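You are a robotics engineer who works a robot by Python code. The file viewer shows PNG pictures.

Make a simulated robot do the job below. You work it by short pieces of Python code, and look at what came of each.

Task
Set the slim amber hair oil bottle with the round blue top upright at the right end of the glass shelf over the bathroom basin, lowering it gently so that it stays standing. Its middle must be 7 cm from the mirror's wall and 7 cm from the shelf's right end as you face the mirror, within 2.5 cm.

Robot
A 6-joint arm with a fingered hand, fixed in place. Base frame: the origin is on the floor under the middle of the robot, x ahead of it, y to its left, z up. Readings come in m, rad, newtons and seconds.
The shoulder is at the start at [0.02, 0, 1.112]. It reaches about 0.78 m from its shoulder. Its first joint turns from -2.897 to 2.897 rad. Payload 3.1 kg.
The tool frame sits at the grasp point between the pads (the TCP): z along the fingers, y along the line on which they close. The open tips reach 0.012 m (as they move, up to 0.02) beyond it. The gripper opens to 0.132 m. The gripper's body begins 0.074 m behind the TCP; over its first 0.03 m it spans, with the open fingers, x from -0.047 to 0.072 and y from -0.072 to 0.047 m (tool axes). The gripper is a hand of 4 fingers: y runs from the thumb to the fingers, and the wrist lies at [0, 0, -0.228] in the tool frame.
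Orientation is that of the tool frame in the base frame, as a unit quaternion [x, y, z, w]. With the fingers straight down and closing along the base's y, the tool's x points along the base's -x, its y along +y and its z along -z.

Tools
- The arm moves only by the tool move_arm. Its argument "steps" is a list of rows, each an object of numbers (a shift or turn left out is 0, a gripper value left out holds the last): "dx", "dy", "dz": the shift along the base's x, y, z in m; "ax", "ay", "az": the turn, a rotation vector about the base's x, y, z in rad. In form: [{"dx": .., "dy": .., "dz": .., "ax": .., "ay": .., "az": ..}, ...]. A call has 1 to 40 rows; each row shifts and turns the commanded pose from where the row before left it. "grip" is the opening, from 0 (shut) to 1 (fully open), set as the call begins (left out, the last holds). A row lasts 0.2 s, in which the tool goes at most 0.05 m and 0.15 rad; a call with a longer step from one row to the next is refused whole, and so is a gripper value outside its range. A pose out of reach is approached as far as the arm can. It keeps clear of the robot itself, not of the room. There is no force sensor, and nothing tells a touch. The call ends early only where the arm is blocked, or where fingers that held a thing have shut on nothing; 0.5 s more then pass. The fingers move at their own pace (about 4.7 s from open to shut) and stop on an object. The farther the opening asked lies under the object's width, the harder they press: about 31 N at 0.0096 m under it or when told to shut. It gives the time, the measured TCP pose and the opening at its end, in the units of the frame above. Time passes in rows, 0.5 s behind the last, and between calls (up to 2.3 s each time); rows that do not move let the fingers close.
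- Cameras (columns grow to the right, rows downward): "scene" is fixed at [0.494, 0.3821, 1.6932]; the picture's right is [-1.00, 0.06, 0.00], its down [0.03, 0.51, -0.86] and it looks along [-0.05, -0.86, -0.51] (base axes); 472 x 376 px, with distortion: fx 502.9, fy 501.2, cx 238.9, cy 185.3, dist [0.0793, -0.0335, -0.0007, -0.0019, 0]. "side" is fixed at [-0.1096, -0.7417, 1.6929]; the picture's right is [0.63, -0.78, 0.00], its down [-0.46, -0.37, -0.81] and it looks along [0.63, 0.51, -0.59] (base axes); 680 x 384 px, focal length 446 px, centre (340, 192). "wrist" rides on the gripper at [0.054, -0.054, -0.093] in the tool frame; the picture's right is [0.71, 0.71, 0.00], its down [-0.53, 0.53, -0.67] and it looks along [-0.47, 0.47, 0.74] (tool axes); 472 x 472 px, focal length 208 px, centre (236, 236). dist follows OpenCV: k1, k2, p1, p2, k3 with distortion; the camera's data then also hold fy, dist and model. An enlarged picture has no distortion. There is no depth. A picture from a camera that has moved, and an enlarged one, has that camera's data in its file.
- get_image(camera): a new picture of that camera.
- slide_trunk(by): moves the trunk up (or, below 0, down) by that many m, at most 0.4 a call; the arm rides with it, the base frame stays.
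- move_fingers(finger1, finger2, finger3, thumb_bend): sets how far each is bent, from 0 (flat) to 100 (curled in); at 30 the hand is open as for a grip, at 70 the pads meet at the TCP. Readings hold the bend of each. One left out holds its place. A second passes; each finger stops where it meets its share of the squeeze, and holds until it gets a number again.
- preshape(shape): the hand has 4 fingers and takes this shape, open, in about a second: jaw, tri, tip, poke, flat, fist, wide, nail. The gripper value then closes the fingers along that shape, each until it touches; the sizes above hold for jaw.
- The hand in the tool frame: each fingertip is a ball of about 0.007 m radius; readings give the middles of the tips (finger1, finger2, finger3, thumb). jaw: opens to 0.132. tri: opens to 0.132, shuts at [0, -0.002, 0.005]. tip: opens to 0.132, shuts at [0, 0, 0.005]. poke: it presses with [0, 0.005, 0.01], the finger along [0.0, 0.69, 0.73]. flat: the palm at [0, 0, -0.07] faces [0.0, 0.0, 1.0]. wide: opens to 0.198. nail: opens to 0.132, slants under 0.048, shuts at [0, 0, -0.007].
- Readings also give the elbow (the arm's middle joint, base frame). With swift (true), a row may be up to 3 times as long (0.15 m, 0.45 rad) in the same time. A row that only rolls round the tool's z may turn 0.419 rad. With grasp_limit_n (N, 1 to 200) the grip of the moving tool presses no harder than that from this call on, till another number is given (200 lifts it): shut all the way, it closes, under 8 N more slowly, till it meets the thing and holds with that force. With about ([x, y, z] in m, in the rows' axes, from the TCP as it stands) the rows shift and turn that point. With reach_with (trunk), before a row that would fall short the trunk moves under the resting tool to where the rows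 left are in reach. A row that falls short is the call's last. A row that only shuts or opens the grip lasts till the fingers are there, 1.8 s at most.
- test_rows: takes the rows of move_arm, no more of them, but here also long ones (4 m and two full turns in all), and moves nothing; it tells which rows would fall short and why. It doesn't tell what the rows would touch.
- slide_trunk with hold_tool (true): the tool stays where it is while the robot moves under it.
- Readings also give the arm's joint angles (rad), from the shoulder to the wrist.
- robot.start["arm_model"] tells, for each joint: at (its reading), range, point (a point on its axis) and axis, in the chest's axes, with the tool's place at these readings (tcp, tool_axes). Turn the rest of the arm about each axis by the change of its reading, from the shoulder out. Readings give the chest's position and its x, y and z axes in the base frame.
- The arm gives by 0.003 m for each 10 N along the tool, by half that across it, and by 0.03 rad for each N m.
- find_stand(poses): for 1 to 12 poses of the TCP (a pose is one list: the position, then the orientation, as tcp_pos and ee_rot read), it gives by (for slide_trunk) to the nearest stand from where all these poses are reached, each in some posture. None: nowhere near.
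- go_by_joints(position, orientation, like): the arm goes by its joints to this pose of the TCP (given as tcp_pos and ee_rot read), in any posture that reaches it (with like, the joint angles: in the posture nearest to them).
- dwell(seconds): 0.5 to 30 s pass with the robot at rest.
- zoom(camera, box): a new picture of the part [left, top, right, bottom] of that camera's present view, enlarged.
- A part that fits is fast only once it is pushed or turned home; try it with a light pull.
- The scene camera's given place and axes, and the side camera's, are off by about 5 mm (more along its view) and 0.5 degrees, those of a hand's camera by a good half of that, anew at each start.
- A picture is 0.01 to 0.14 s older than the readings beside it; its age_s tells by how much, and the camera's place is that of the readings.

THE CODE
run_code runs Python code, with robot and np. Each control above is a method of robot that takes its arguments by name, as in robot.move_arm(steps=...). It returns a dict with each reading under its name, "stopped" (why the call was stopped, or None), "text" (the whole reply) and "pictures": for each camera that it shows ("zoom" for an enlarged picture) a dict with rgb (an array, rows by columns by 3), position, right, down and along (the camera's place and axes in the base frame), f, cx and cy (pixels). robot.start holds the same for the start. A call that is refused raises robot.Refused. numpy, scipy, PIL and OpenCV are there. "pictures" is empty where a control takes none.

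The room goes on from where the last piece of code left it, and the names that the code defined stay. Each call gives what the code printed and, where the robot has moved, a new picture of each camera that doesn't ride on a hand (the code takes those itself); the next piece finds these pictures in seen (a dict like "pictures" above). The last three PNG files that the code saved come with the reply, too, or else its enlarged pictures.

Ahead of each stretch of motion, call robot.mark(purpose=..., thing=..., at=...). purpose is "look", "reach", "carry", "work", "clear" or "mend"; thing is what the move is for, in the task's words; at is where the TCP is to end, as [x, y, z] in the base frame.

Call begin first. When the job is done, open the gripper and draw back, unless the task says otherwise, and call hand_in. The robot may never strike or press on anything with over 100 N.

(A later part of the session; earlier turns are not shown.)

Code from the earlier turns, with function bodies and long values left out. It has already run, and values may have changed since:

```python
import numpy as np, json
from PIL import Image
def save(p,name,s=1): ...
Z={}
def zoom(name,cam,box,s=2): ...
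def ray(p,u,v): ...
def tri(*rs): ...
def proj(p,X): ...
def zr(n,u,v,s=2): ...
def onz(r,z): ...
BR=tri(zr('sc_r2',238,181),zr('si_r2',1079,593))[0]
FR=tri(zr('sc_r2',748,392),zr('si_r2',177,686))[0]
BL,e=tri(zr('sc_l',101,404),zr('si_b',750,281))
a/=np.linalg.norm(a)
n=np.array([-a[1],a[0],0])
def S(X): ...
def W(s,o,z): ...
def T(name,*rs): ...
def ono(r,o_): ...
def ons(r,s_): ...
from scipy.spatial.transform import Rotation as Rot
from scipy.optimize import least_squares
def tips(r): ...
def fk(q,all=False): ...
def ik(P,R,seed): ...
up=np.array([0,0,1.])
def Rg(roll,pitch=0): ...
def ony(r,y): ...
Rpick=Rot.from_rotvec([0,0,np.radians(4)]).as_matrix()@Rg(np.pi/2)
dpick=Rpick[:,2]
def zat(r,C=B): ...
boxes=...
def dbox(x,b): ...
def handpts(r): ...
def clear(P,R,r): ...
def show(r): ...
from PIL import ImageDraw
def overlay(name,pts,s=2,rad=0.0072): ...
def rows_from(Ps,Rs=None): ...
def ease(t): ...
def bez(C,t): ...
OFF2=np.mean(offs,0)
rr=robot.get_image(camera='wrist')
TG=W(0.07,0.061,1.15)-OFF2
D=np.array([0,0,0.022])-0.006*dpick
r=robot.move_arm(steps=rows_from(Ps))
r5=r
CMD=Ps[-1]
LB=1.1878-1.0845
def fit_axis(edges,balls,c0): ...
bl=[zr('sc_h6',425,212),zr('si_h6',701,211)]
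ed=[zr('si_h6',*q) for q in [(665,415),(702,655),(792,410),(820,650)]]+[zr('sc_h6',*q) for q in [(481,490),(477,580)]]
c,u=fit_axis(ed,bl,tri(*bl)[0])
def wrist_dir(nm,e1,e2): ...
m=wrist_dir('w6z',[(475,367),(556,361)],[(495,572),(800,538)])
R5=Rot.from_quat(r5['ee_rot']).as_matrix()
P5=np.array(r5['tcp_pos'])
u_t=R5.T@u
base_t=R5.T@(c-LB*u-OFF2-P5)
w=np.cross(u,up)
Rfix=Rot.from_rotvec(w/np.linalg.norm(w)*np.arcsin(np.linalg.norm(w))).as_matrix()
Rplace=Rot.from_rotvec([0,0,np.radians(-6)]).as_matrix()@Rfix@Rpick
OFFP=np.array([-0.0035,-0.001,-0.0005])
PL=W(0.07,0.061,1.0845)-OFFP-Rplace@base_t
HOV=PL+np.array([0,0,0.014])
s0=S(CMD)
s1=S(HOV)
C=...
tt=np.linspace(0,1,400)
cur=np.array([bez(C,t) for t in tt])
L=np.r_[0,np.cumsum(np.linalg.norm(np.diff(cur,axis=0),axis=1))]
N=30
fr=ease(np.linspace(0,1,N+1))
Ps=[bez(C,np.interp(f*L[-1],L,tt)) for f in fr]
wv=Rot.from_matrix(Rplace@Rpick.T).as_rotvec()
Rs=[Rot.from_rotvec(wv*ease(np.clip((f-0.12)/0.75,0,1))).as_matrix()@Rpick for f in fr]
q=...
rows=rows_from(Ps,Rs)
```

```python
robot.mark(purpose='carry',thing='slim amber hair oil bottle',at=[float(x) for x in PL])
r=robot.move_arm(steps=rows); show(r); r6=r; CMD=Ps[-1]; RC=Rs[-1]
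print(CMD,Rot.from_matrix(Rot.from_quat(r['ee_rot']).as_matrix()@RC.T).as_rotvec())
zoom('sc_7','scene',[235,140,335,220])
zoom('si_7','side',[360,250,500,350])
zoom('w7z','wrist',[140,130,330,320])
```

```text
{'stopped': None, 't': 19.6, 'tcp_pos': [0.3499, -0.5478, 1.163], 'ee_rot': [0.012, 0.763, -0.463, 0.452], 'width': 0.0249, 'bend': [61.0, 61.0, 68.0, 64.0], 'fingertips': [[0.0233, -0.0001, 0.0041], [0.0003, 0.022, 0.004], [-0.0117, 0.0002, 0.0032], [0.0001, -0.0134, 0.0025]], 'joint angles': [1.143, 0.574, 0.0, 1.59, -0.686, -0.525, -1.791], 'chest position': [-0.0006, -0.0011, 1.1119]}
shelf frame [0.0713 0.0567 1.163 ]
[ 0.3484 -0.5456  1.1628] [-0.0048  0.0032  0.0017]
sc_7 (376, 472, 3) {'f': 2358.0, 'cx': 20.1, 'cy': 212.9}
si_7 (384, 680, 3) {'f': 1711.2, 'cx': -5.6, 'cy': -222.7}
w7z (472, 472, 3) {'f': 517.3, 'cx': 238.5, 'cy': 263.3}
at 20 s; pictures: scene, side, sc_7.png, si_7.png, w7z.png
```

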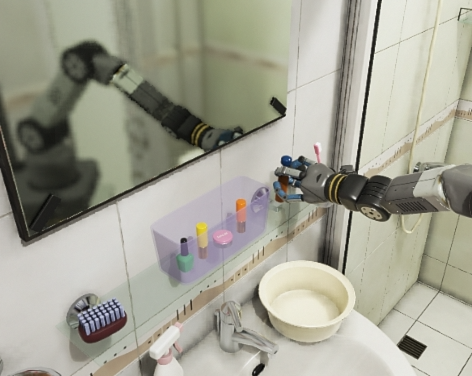

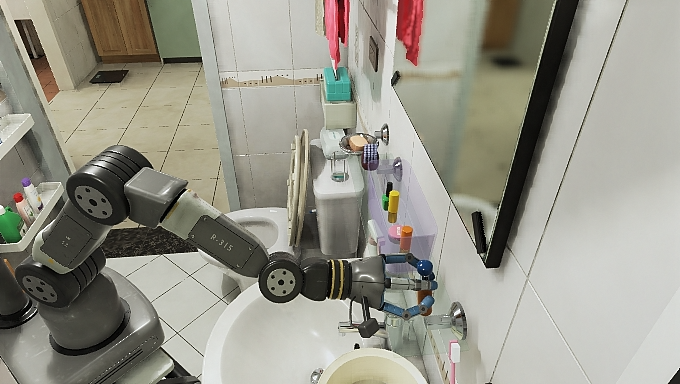

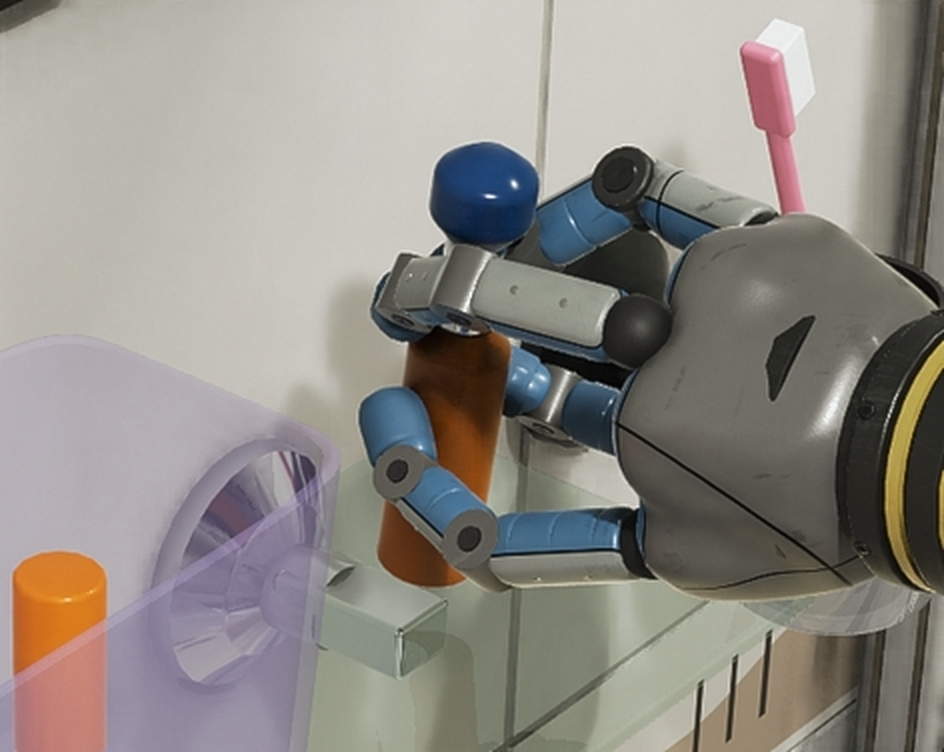

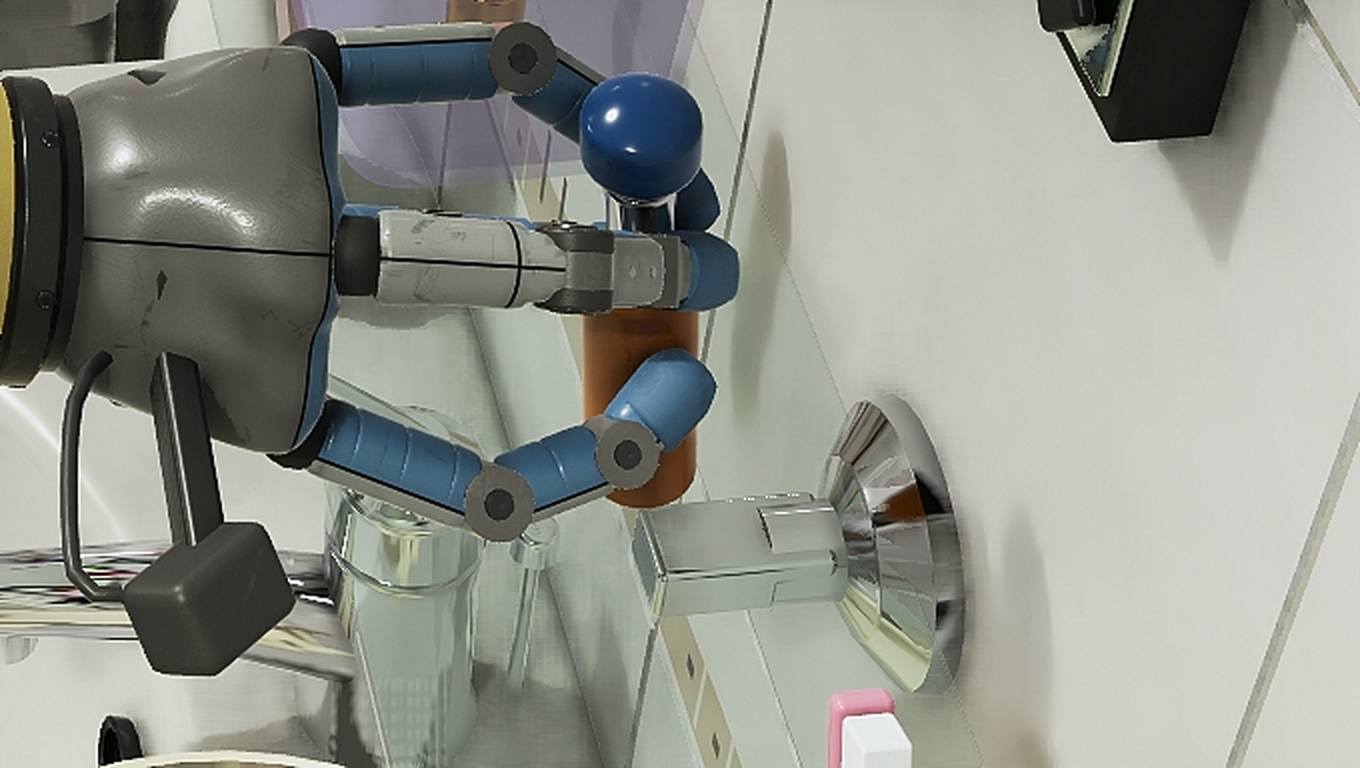

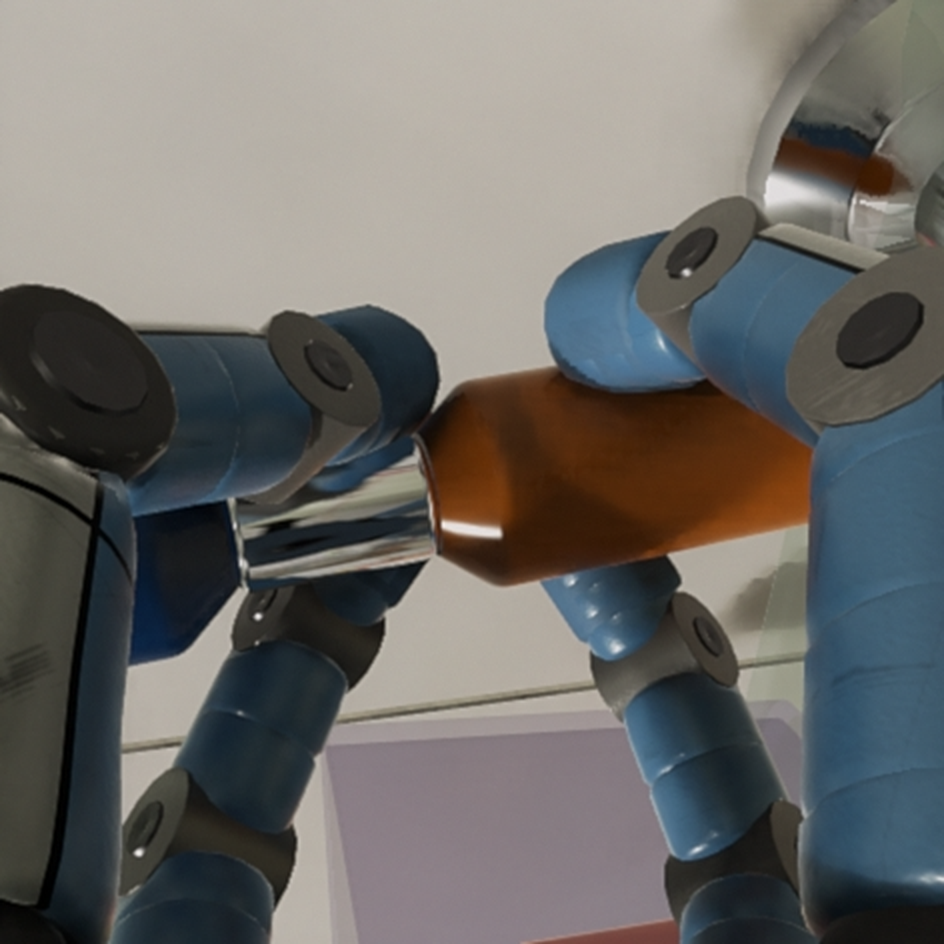

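```python
bl=[zr('sc_7',484,196),zr('si_7',641,135)]
ed=[zr('si_7',*q) for q in [(582,325),(585,405),(699,325),(696,465)]]+[zr('sc_7',*q) for q in [(407,350),(378,540),(507,375),(488,495)]]
c,u=fit_axis(ed,bl,tri(*bl)[0])
m=wrist_dir('w7z',[(470,381),(558,366)],[(510,585),(805,524)]); print('wrist plane check deg',np.degrees(np.arcsin(m@u)),'vs vertical',np.degrees(np.arcsin(m@up)),m@a,m@n)
m0=wrist_dir('w3z',[(485,349),(850,349)],[(485,550),(870,550)]); print('wrist bias standing',np.degrees(np.arcsin(m0@up)))
def draw_bottle(name,c,u,s=2,col=(255,0,0)):
    p=Z[name]; im=Image.open(name+'.png').convert('RGB'); d=ImageDraw.Draw(im)
    e1=np.cross(u,a);e1/=np.linalg.norm(e1);e2=np.cross(u,e1); b=c-LB*u
    for h,rad in [(0,0.0119),(0.0625,0.0119),(LB-0.004,0.0119),(LB+0.004,0.0119)]:
        pts=[tuple(proj(p,b+h*u+rad*(np.cos(t)*e1+np.sin(t)*e2))*s) for t in np.linspace(0,2*np.pi,60)]
        d.line(pts,fill=col)
    im.save(name+'.png')
zoom('sc_8','scene',[245,148,323,210]); draw_bottle('sc_8',c,u,col=(0,255,0))
zoom('si_8','side',[370,256,483,320]); draw_bottle('si_8',c,u,col=(0,255,0))
save(Z['si_b'],'si_b.png',2); draw_bottle('si_b',np.array([0.6192,-0.2687,1.1878]),up,col=(0,255,0))
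```

```text
ball [0.0707 0.0657 1.2   ] lean left/out deg [0.3993 6.4288] base [0.07   0.0541 1.0974] res [ 0.08 -0.31 -0.04 -0.19 -0.16 -0.08 -0.25 -0.03  0.05  0.04 -0.08 -0.
 -0.05 -0.02]
wrist plane check deg -0.17197072656426116 vs vertical -4.496548052728824 0.7800959660581205 0.6207285036888177
wrist bias standing -0.045604727573167525
sc_8 (376, 472, 3) {'f': 3043.1, 'cx': -36.7, 'cy': 226.4}
si_8 (384, 680, 3) {'f': 2673.7, 'cx': -179.0, 'cy': -384.0}
at 20 s; pictures: sc_8.png, si_8.png, si_b.png
```

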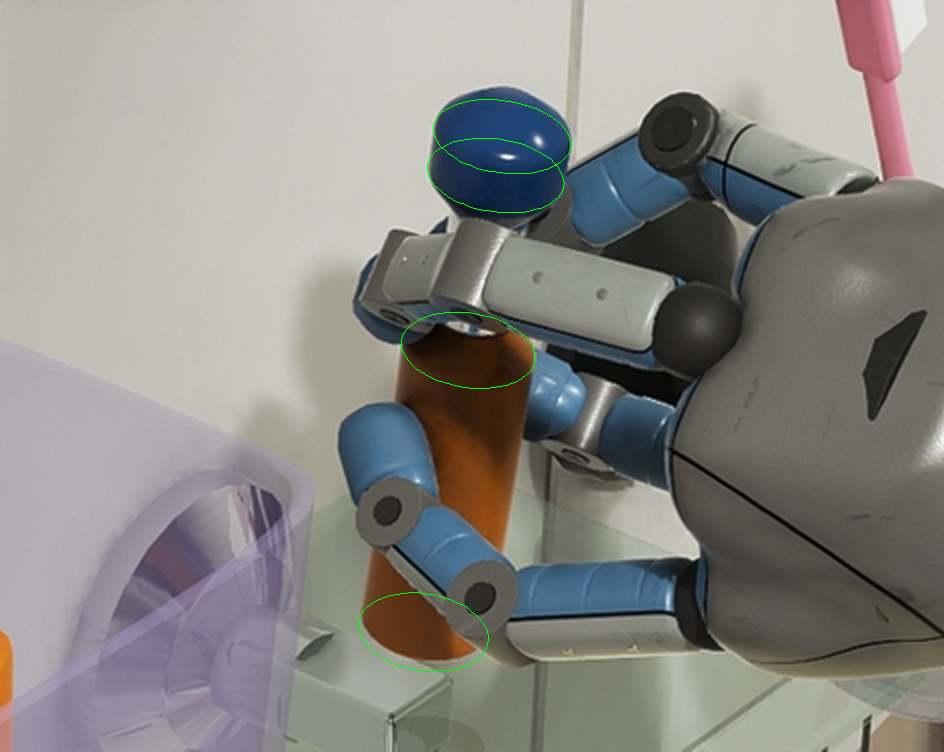

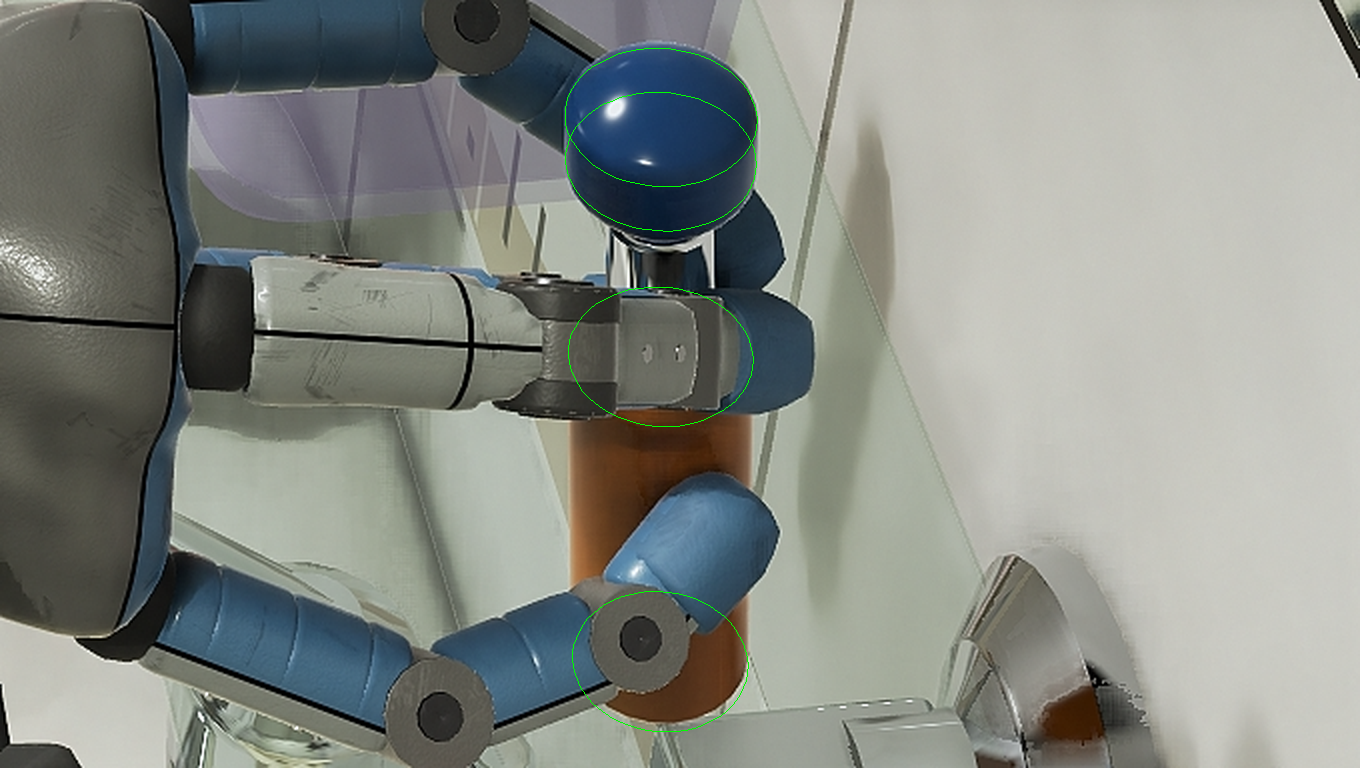

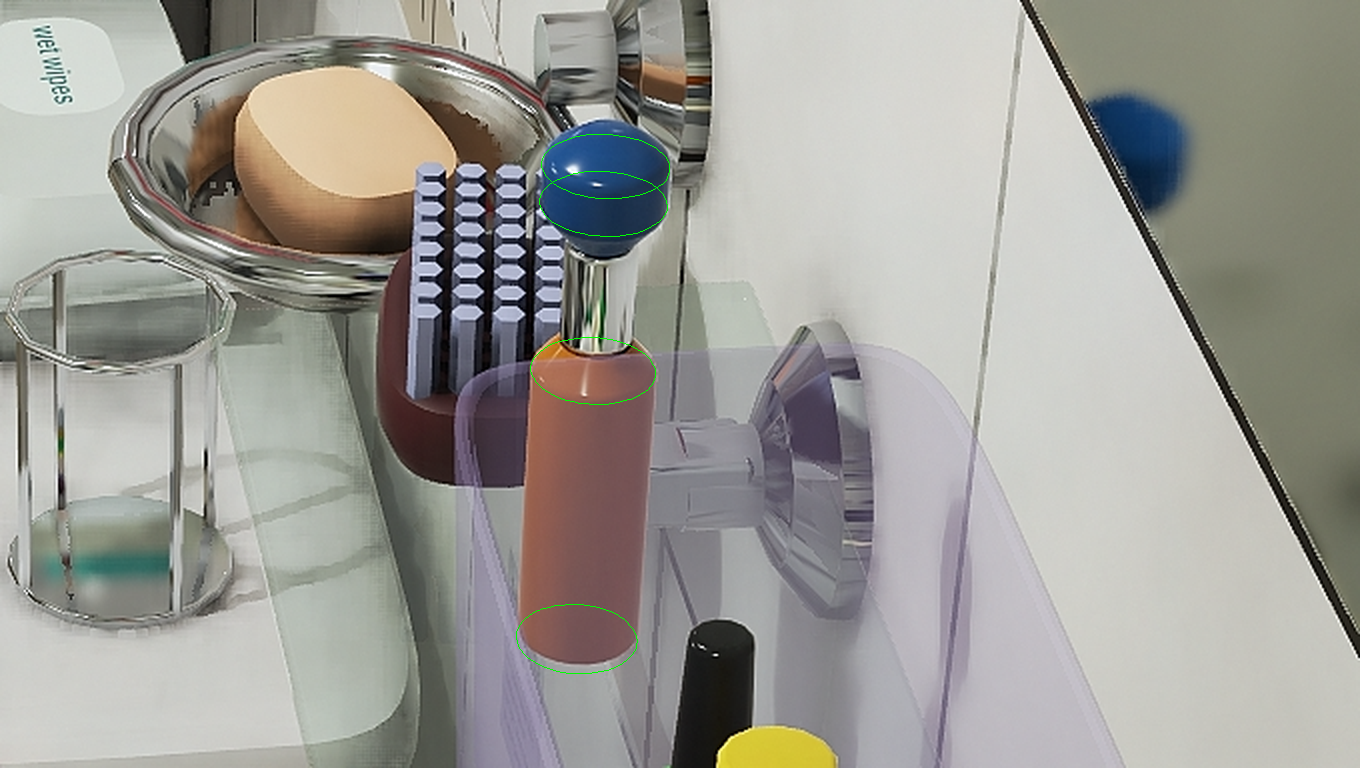

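```python
P6=np.array(r6['tcp_pos']); base=c-LB*u
lev=P6-(base-OFFP)      # from the base to the TCP
w=np.cross(u,up); w=w/np.linalg.norm(w)*np.radians(7.3)
tgt=W(0.07,0.061,1.0850); dB=tgt-base; print(dB,dB@a,dB@n)
N=10; Ps=[];Rs=[]
for t in np.linspace(0,1,N+1):
    f1=ease(min(1,t/0.7)); f2=ease(t)
    Rr=Rot.from_rotvec(w*f1).as_matrix()
    Ps.append(CMD+np.array([dB[0]*f1,dB[1]*f1,dB[2]*f2])+Rr@lev-lev); Rs.append(Rr@RC)
print(ik(Ps[-1],Rs[-1],np.array(r6['joint angles'])),clear(Ps[-1]+OFFP,Rs[-1],0.042))
robot.mark(purpose='carry',thing='slim amber hair oil bottle',at=[float(x) for x in Ps[-1]])
r=robot.move_arm(steps=rows_from(Ps,Rs)); show(r); r7=r; CMD=Ps[-1]; RC=Rs[-1]
print(CMD,Rot.from_matrix(Rot.from_quat(r['ee_rot']).as_matrix()@RC.T).as_rotvec())
zoom('sc_9','scene',[245,150,323,212])
zoom('si_9','side',[370,258,483,322])
zoom('w9z','wrist',[140,130,330,320])
```

```text
[-0.0049  0.0049 -0.0124] 2.3121669449268543e-05 0.0068804857890915035
(array([ 1.1371,  0.5728,  0.    ,  1.5304, -0.9631, -0.3804, -1.5117]), np.float64(4.120059361820677e-12)) {'tray': np.float64(0.04208554475018213), 'shelf': np.float64(0.025100093299241795), 'mirror': np.float64(0.0777634517359604), 'wall': np.float64(0.044302167833458576), 'nbrush': np.float64(0.3918902958915346), 'cup': np.float64(0.006722439804629176)}
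{'stopped': None, 't': 22.2, 'tcp_pos': [0.3505, -0.5495, 1.1508], 'ee_rot': [0.018, 0.802, -0.425, 0.42], 'width': 0.0247, 'bend': [61.0, 61.0, 68.0, 64.0], 'fingertips': [[0.0233, -0.0001, 0.0041], [0.0003, 0.022, 0.004], [-0.0116, -0.0005, 0.0044], [-0.0006, -0.0127, 0.0044]], 'joint angles': [1.141, 0.578, 0.0, 1.518, -0.979, -0.38, -1.494], 'chest position': [-0.0006, -0.0011, 1.1119]}
shelf frame [0.0706 0.055  1.1508]
[ 0.349  -0.547   1.1504] [ 0.0005 -0.0041 -0.0016]
sc_9 (376, 472, 3) {'f': 3043.1, 'cx': -36.7, 'cy': 214.2}
si_9 (384, 680, 3) {'f': 2673.7, 'cx': -179.0, 'cy': -396.0}
w9z (472, 472, 3) {'f': 517.3, 'cx': 238.5, 'cy': 263.3}
at 22 s; pictures: scene, side, sc_9.png, si_9.png, w9z.png
```

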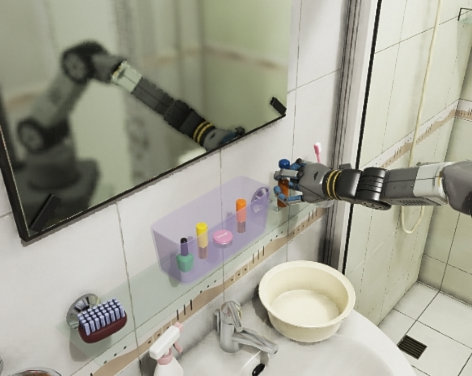

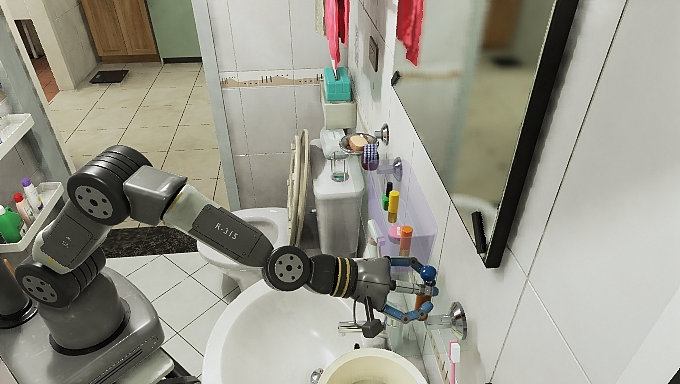

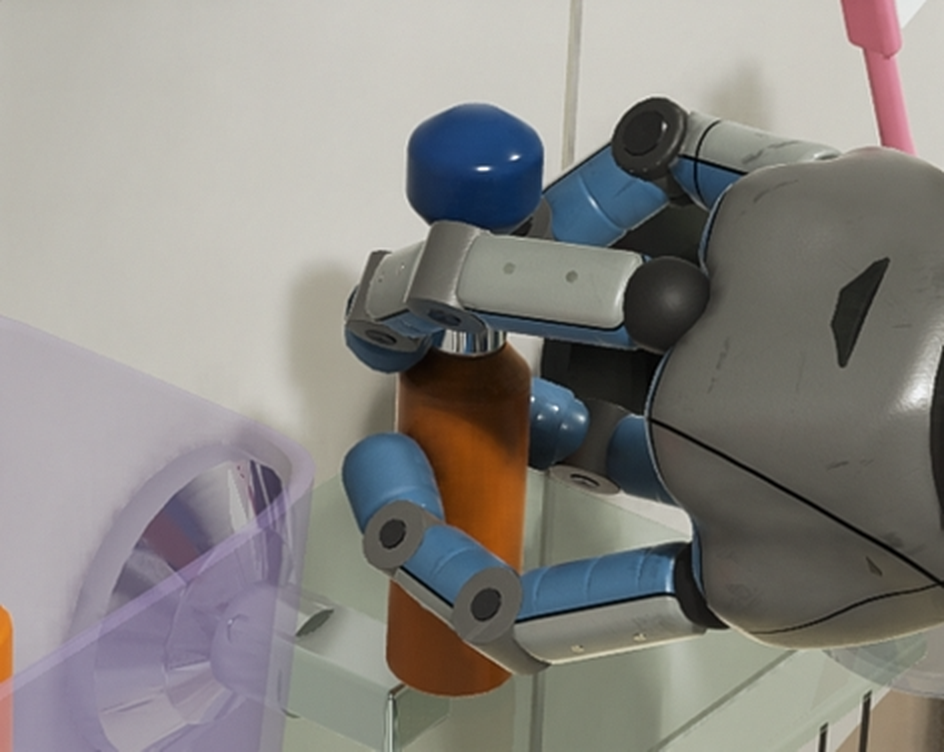

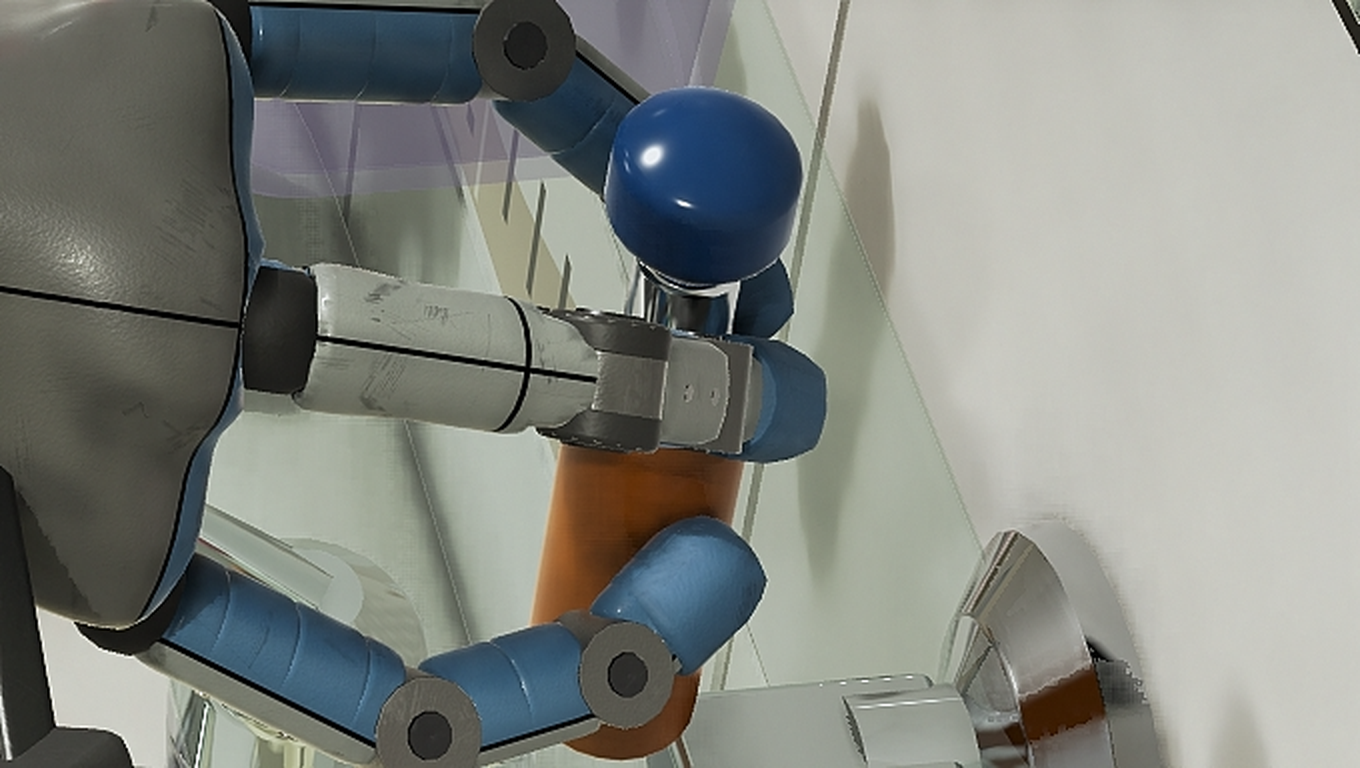

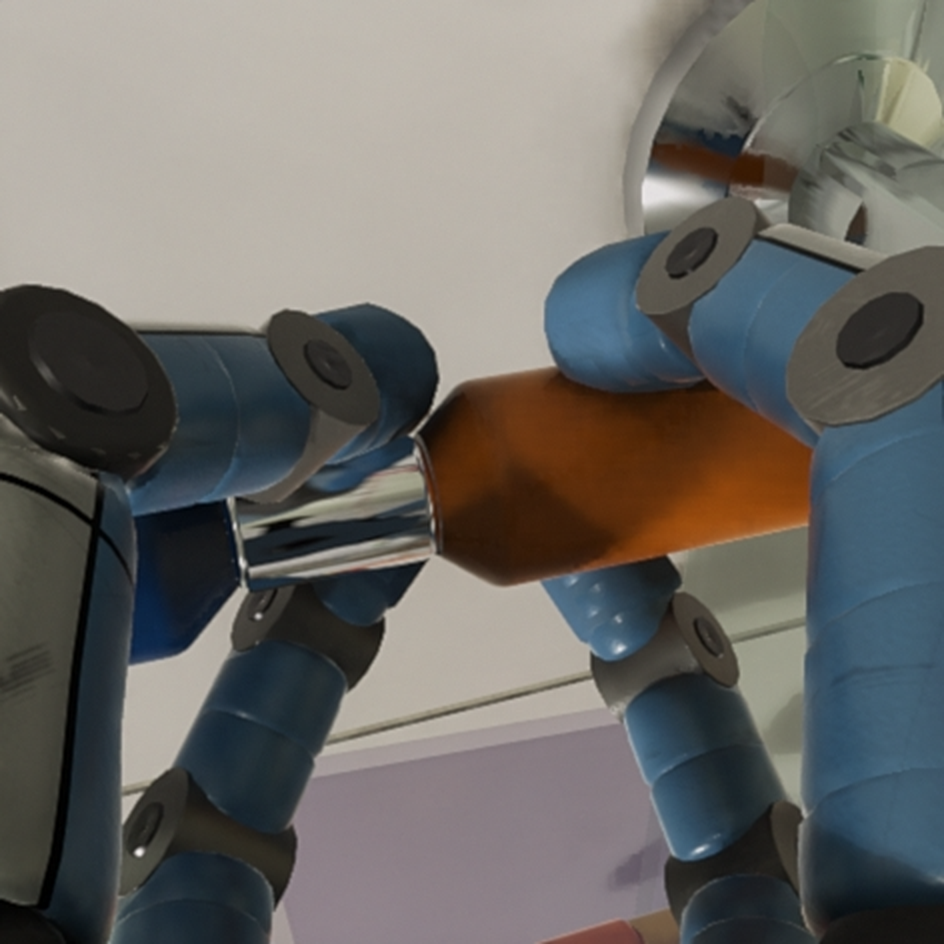

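```python
bl=[zr('sc_9',475,172),zr('si_9',705,187)]
ed=[zr('si_9',*q) for q in [(557,465),(532,615),(742,475),(697,700)]]+[zr('sc_9',*q) for q in [(397,400),(387,640),(530,400),(523,550)]]
c,u=fit_axis(ed,bl,tri(*bl)[0])
m=wrist_dir('w9z',[(470,381),(558,366)],[(510,585),(805,524)]); print('wrist plane check deg',np.degrees(np.arcsin(m@u)),'vs vertical',np.degrees(np.arcsin(m@up)))
print(np.abs(Z['w9z']['rgb'].astype(float)-Z['w7z']['rgb'])[200:290,110:260].mean())
print('shelf z at the corners',BR[2],FR[2],BL[2])
draw_bottle('sc_9',c,u,col=(0,255,0)); draw_bottle('si_9',c,u,col=(0,255,0))
p=robot.get_image(camera='wrist')['pictures']['wrist']; Z['w9']=p; save(p,'w9.png',2)
```

```text
ball [0.0683 0.0593 1.1888] lean left/out deg [-0.6381 -0.7096] base [0.0695 0.0606 1.0856] res [ 0.19  0.   -0.08  0.15 -0.02 -0.03 -0.17  0.04 -0.03  0.02 -0.03 -0.07
  0.01 -0.06]
wrist plane check deg -0.1798090672648991 vs vertical 0.7616991771365054
10.93846913580247
shelf z at the corners 1.0841404358303344 1.0848615573102902 1.084101338142777
at 22 s; pictures: sc_9.png, si_9.png, w9.png
```

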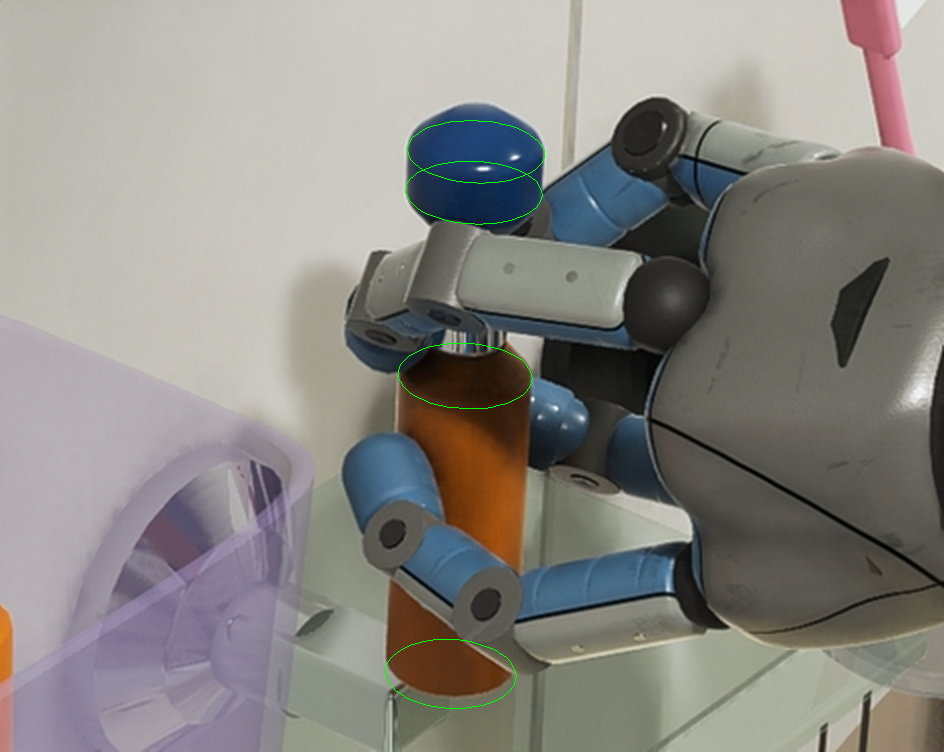

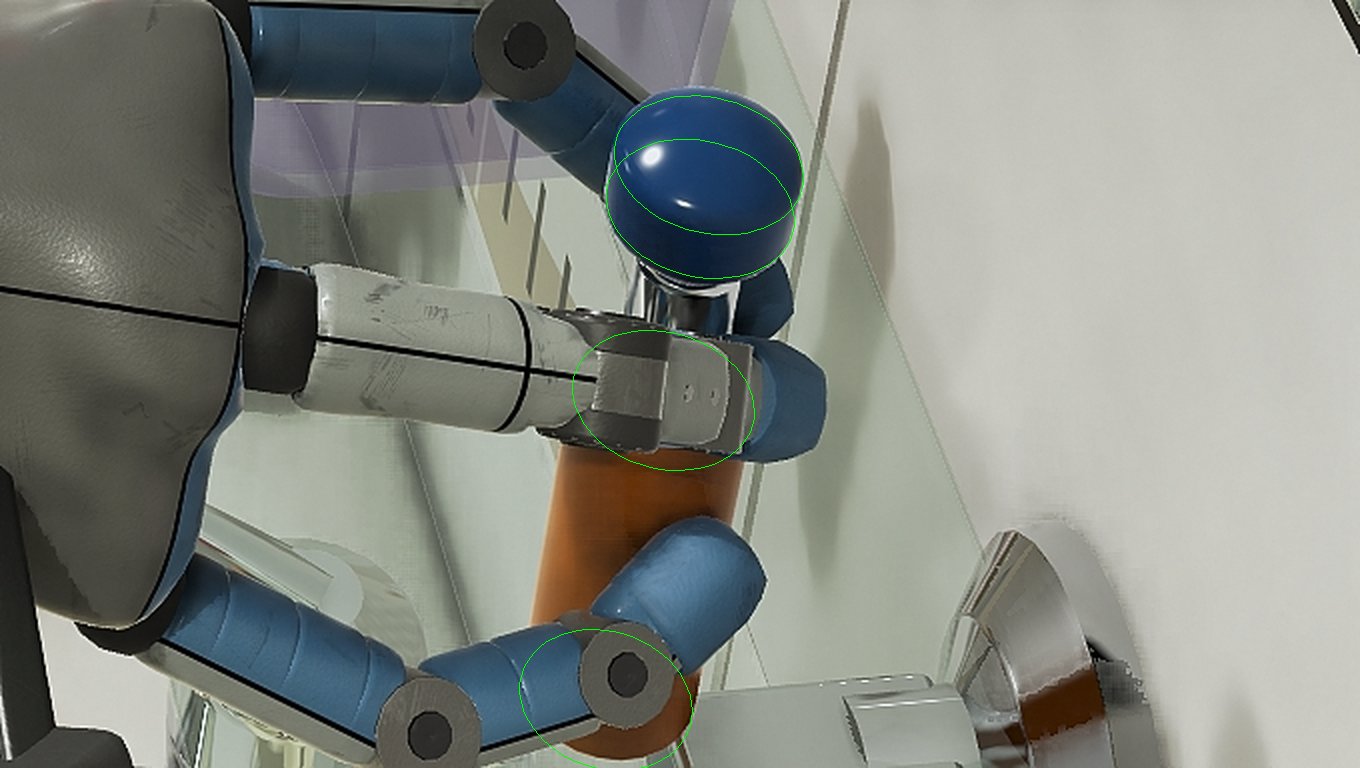

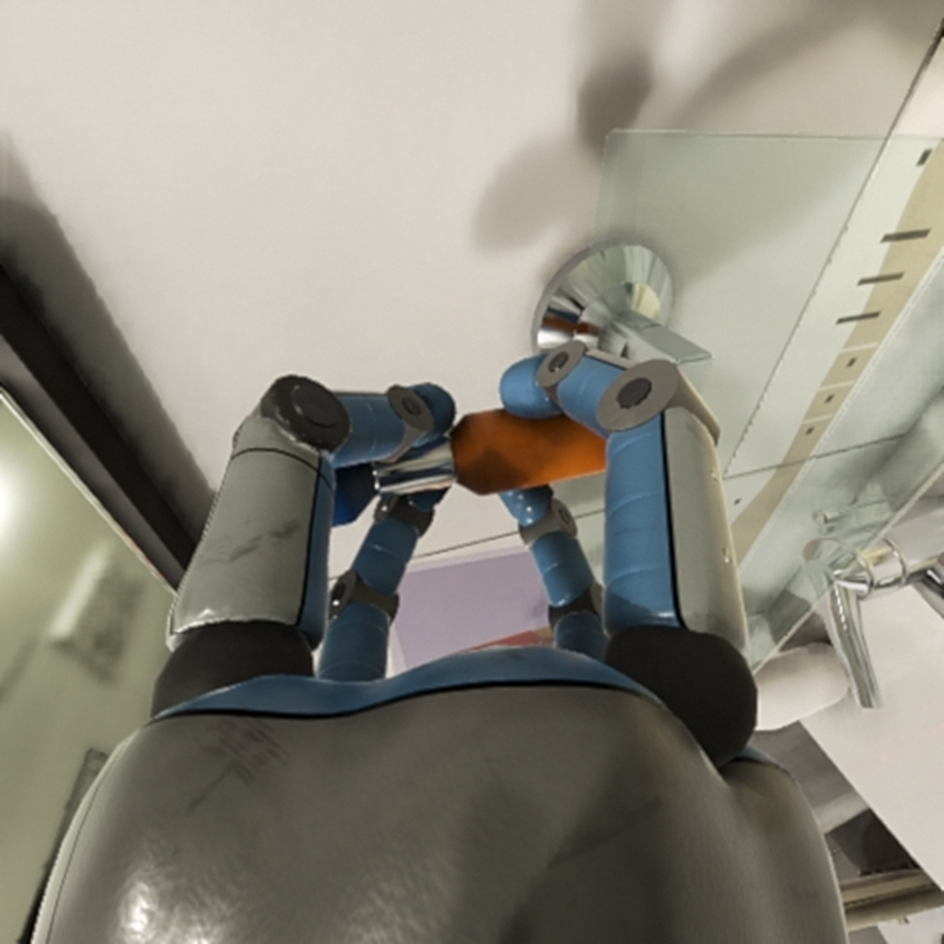

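```python
P7=np.array(r7['tcp_pos']); base=c-LB*u; lev=P7-(base-OFFP)
w=np.cross(u,up)*0.7
Ps=[];Rs=[]
for t in np.linspace(0,1,5):
    Rr=Rot.from_rotvec(w*ease(t)).as_matrix()
    Ps.append(CMD+np.array([0,0,-0.0021])*ease(t)+Rr@lev-lev); Rs.append(Rr@RC)
robot.mark(purpose='carry',thing='slim amber hair oil bottle',at=[float(x) for x in Ps[-1]])
r=robot.move_arm(steps=rows_from(Ps,Rs)); show(r); r8=r; CMD=Ps[-1]; RC=Rs[-1]
print(CMD,Rot.from_matrix(Rot.from_quat(r['ee_rot']).as_matrix()@RC.T).as_rotvec())
zoom('sc_10','scene',[245,150,323,212])
zoom('si_10','side',[370,260,483,324])
zoom('w10z','wrist',[140,130,330,320])
```

```text
{'stopped': None, 't': 23.5, 'tcp_pos': [0.3483, -0.5471, 1.1492], 'ee_rot': [0.015, 0.8, -0.429, 0.419], 'width': 0.0251, 'bend': [61.0, 61.0, 68.0, 64.0], 'fingertips': [[0.0223, 0.0, 0.004], [0.0003, 0.022, 0.004], [-0.0116, -0.0005, 0.0044], [0.0001, -0.0129, 0.0032]], 'joint angles': [1.14, 0.576, 0.0, 1.534, -0.932, -0.389, -1.55], 'chest position': [-0.0008, -0.0009, 1.1119]}
shelf frame [0.0707 0.0583 1.1492]
[ 0.349  -0.5462  1.1484] [ 0.0015 -0.0008 -0.0011]
sc_10 (376, 472, 3) {'f': 3043.1, 'cx': -36.7, 'cy': 214.2}
si_10 (384, 680, 3) {'f': 2673.7, 'cx': -179.0, 'cy': -408.0}
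w10z (472, 472, 3) {'f': 517.3, 'cx': 238.5, 'cy': 263.3}
at 24 s; pictures: scene, side, sc_10.png, si_10.png, w10z.png
```

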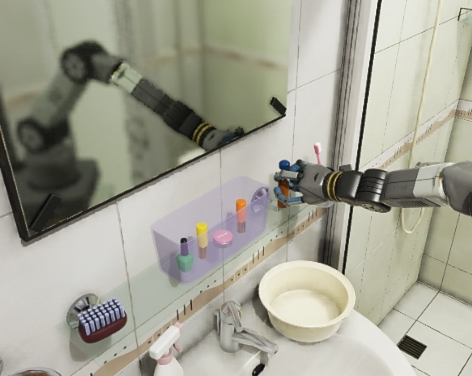

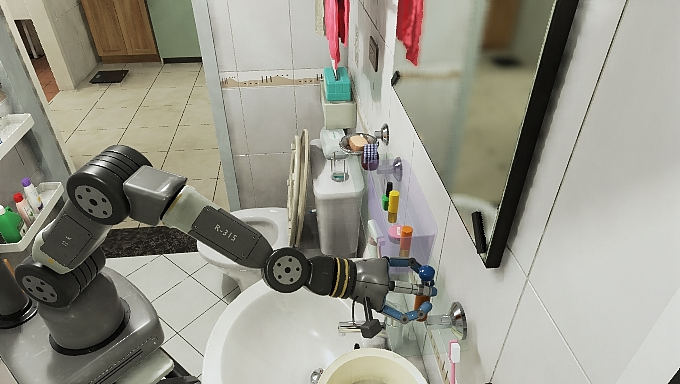

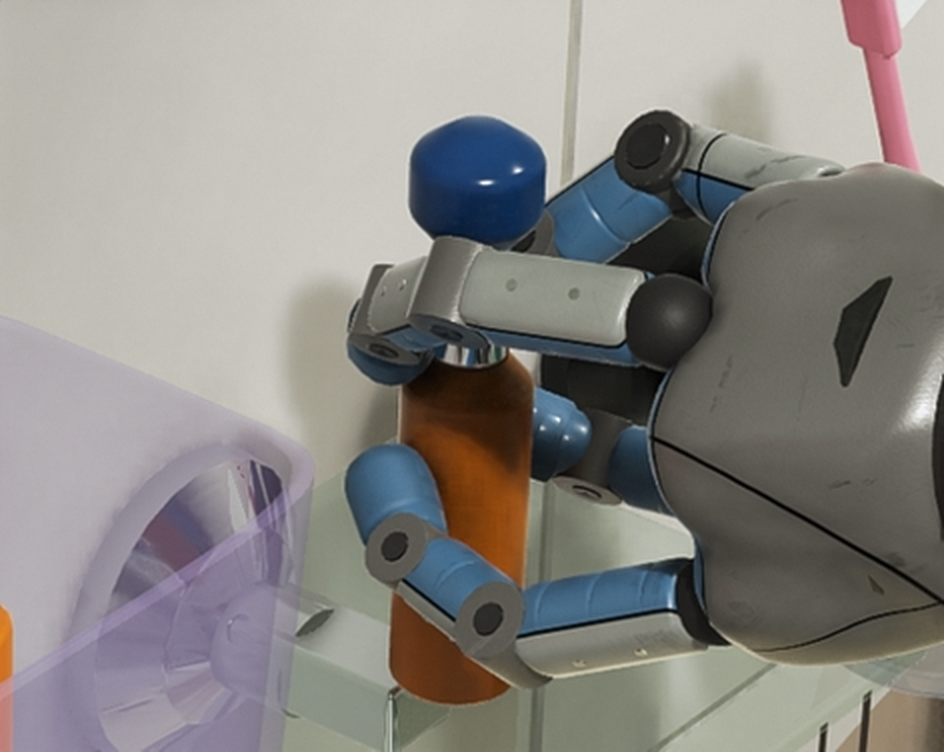

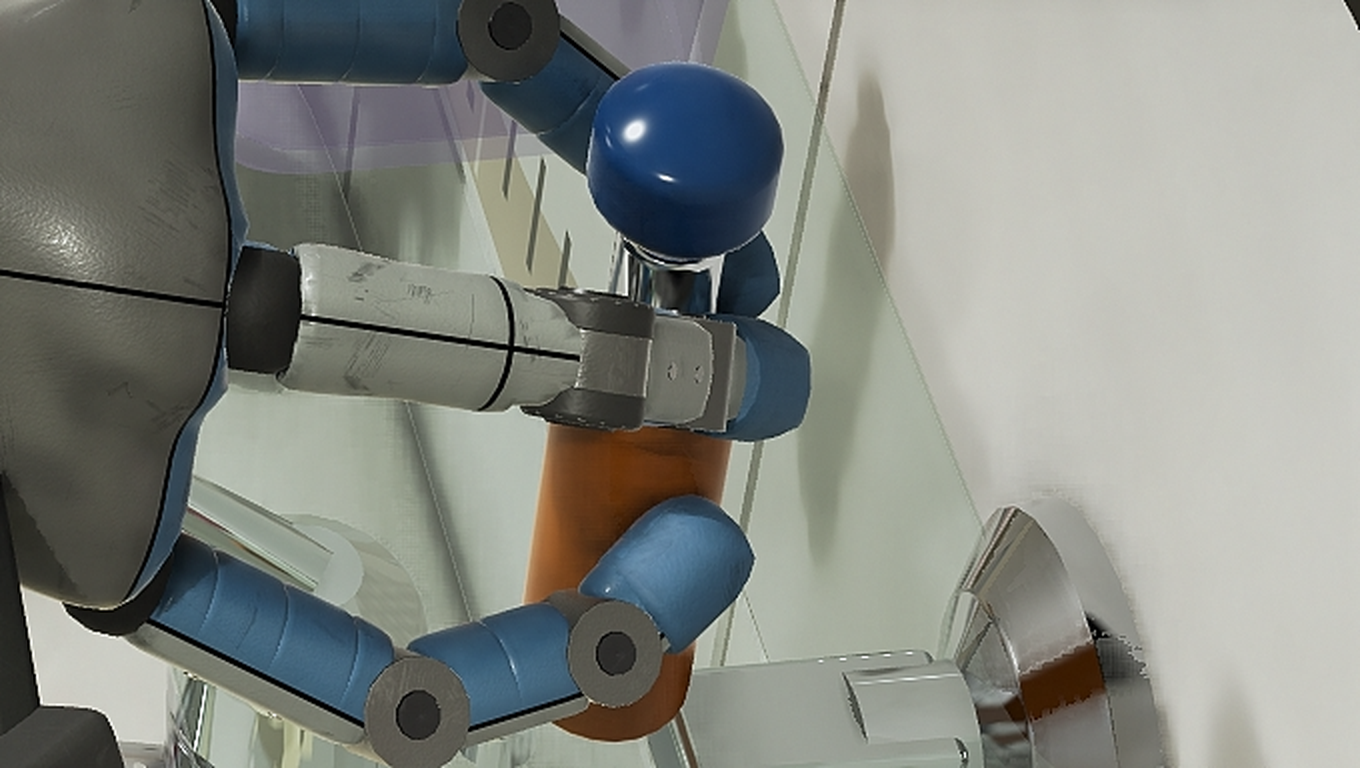

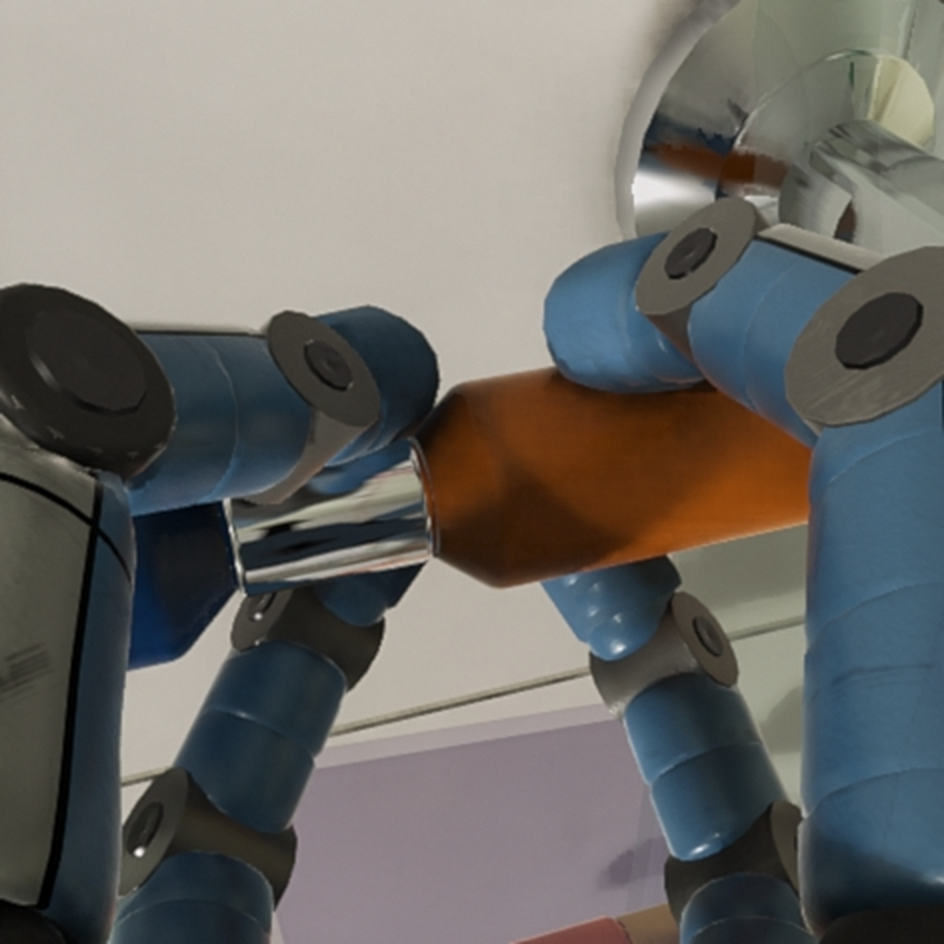

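```python
bl=[zr('sc_10',478,184),zr('si_10',685,163)]
ed=[zr('si_10',*q) for q in [(546,440),(524,595),(729,455),(692,680)]]+[zr('sc_10',*q) for q in [(399,410),(389,650),(533,410),(526,560)]]
c,u=fit_axis(ed,bl,tri(*bl)[0])
if u[2]>np.cos(np.radians(2)) and c[2]<1.1885:
    robot.mark(purpose='clear',thing='slim amber hair oil bottle',at=[float(x) for x in W(0.09,0.22,1.21)])
    r=robot.move_arm(steps=[{}],grip=0.56); show(r); r9=r
    zoom('sc_11','scene',[245,150,323,212])
    zoom('si_11','side',[360,252,493,332])
    zoom('w11z','wrist',[140,130,330,320])
```

```text
ball [0.0698 0.0613 1.1876] lean left/out deg [0.1404 0.0278] base [0.0696 0.0613 1.0843] res [ 0.24  0.11 -0.12  0.3   0.13 -0.01 -0.16  0.14 -0.14 -0.01  0.05 -0.08
  0.15 -0.01]
{'stopped': None, 't': 25.4, 'tcp_pos': [0.35, -0.5456, 1.1481], 'ee_rot': [0.015, 0.801, -0.428, 0.419], 'width': 0.0731, 'bend': [48.0, 48.0, 48.0, 48.0], 'fingertips': [[0.0442, 0.0004, 0.0053], [-0.0002, 0.0441, 0.0047], [-0.0432, 0.0001, 0.0055], [-0.0003, -0.0429, 0.0055]], 'joint angles': [1.138, 0.574, 0.0, 1.541, -0.922, -0.391, -1.559], 'chest position': [-0.0006, -0.001, 1.1119]}
shelf frame [0.073  0.0581 1.1481]
sc_11 (376, 472, 3) {'f': 3043.1, 'cx': -36.7, 'cy': 214.2}
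si_11 (384, 680, 3) {'f': 2139.0, 'cx': -75.2, 'cy': -288.0}
w11z (472, 472, 3) {'f': 517.3, 'cx': 238.5, 'cy': 263.3}
at 25 s; pictures: scene, side, sc_11.png, si_11.png, w11z.png
```

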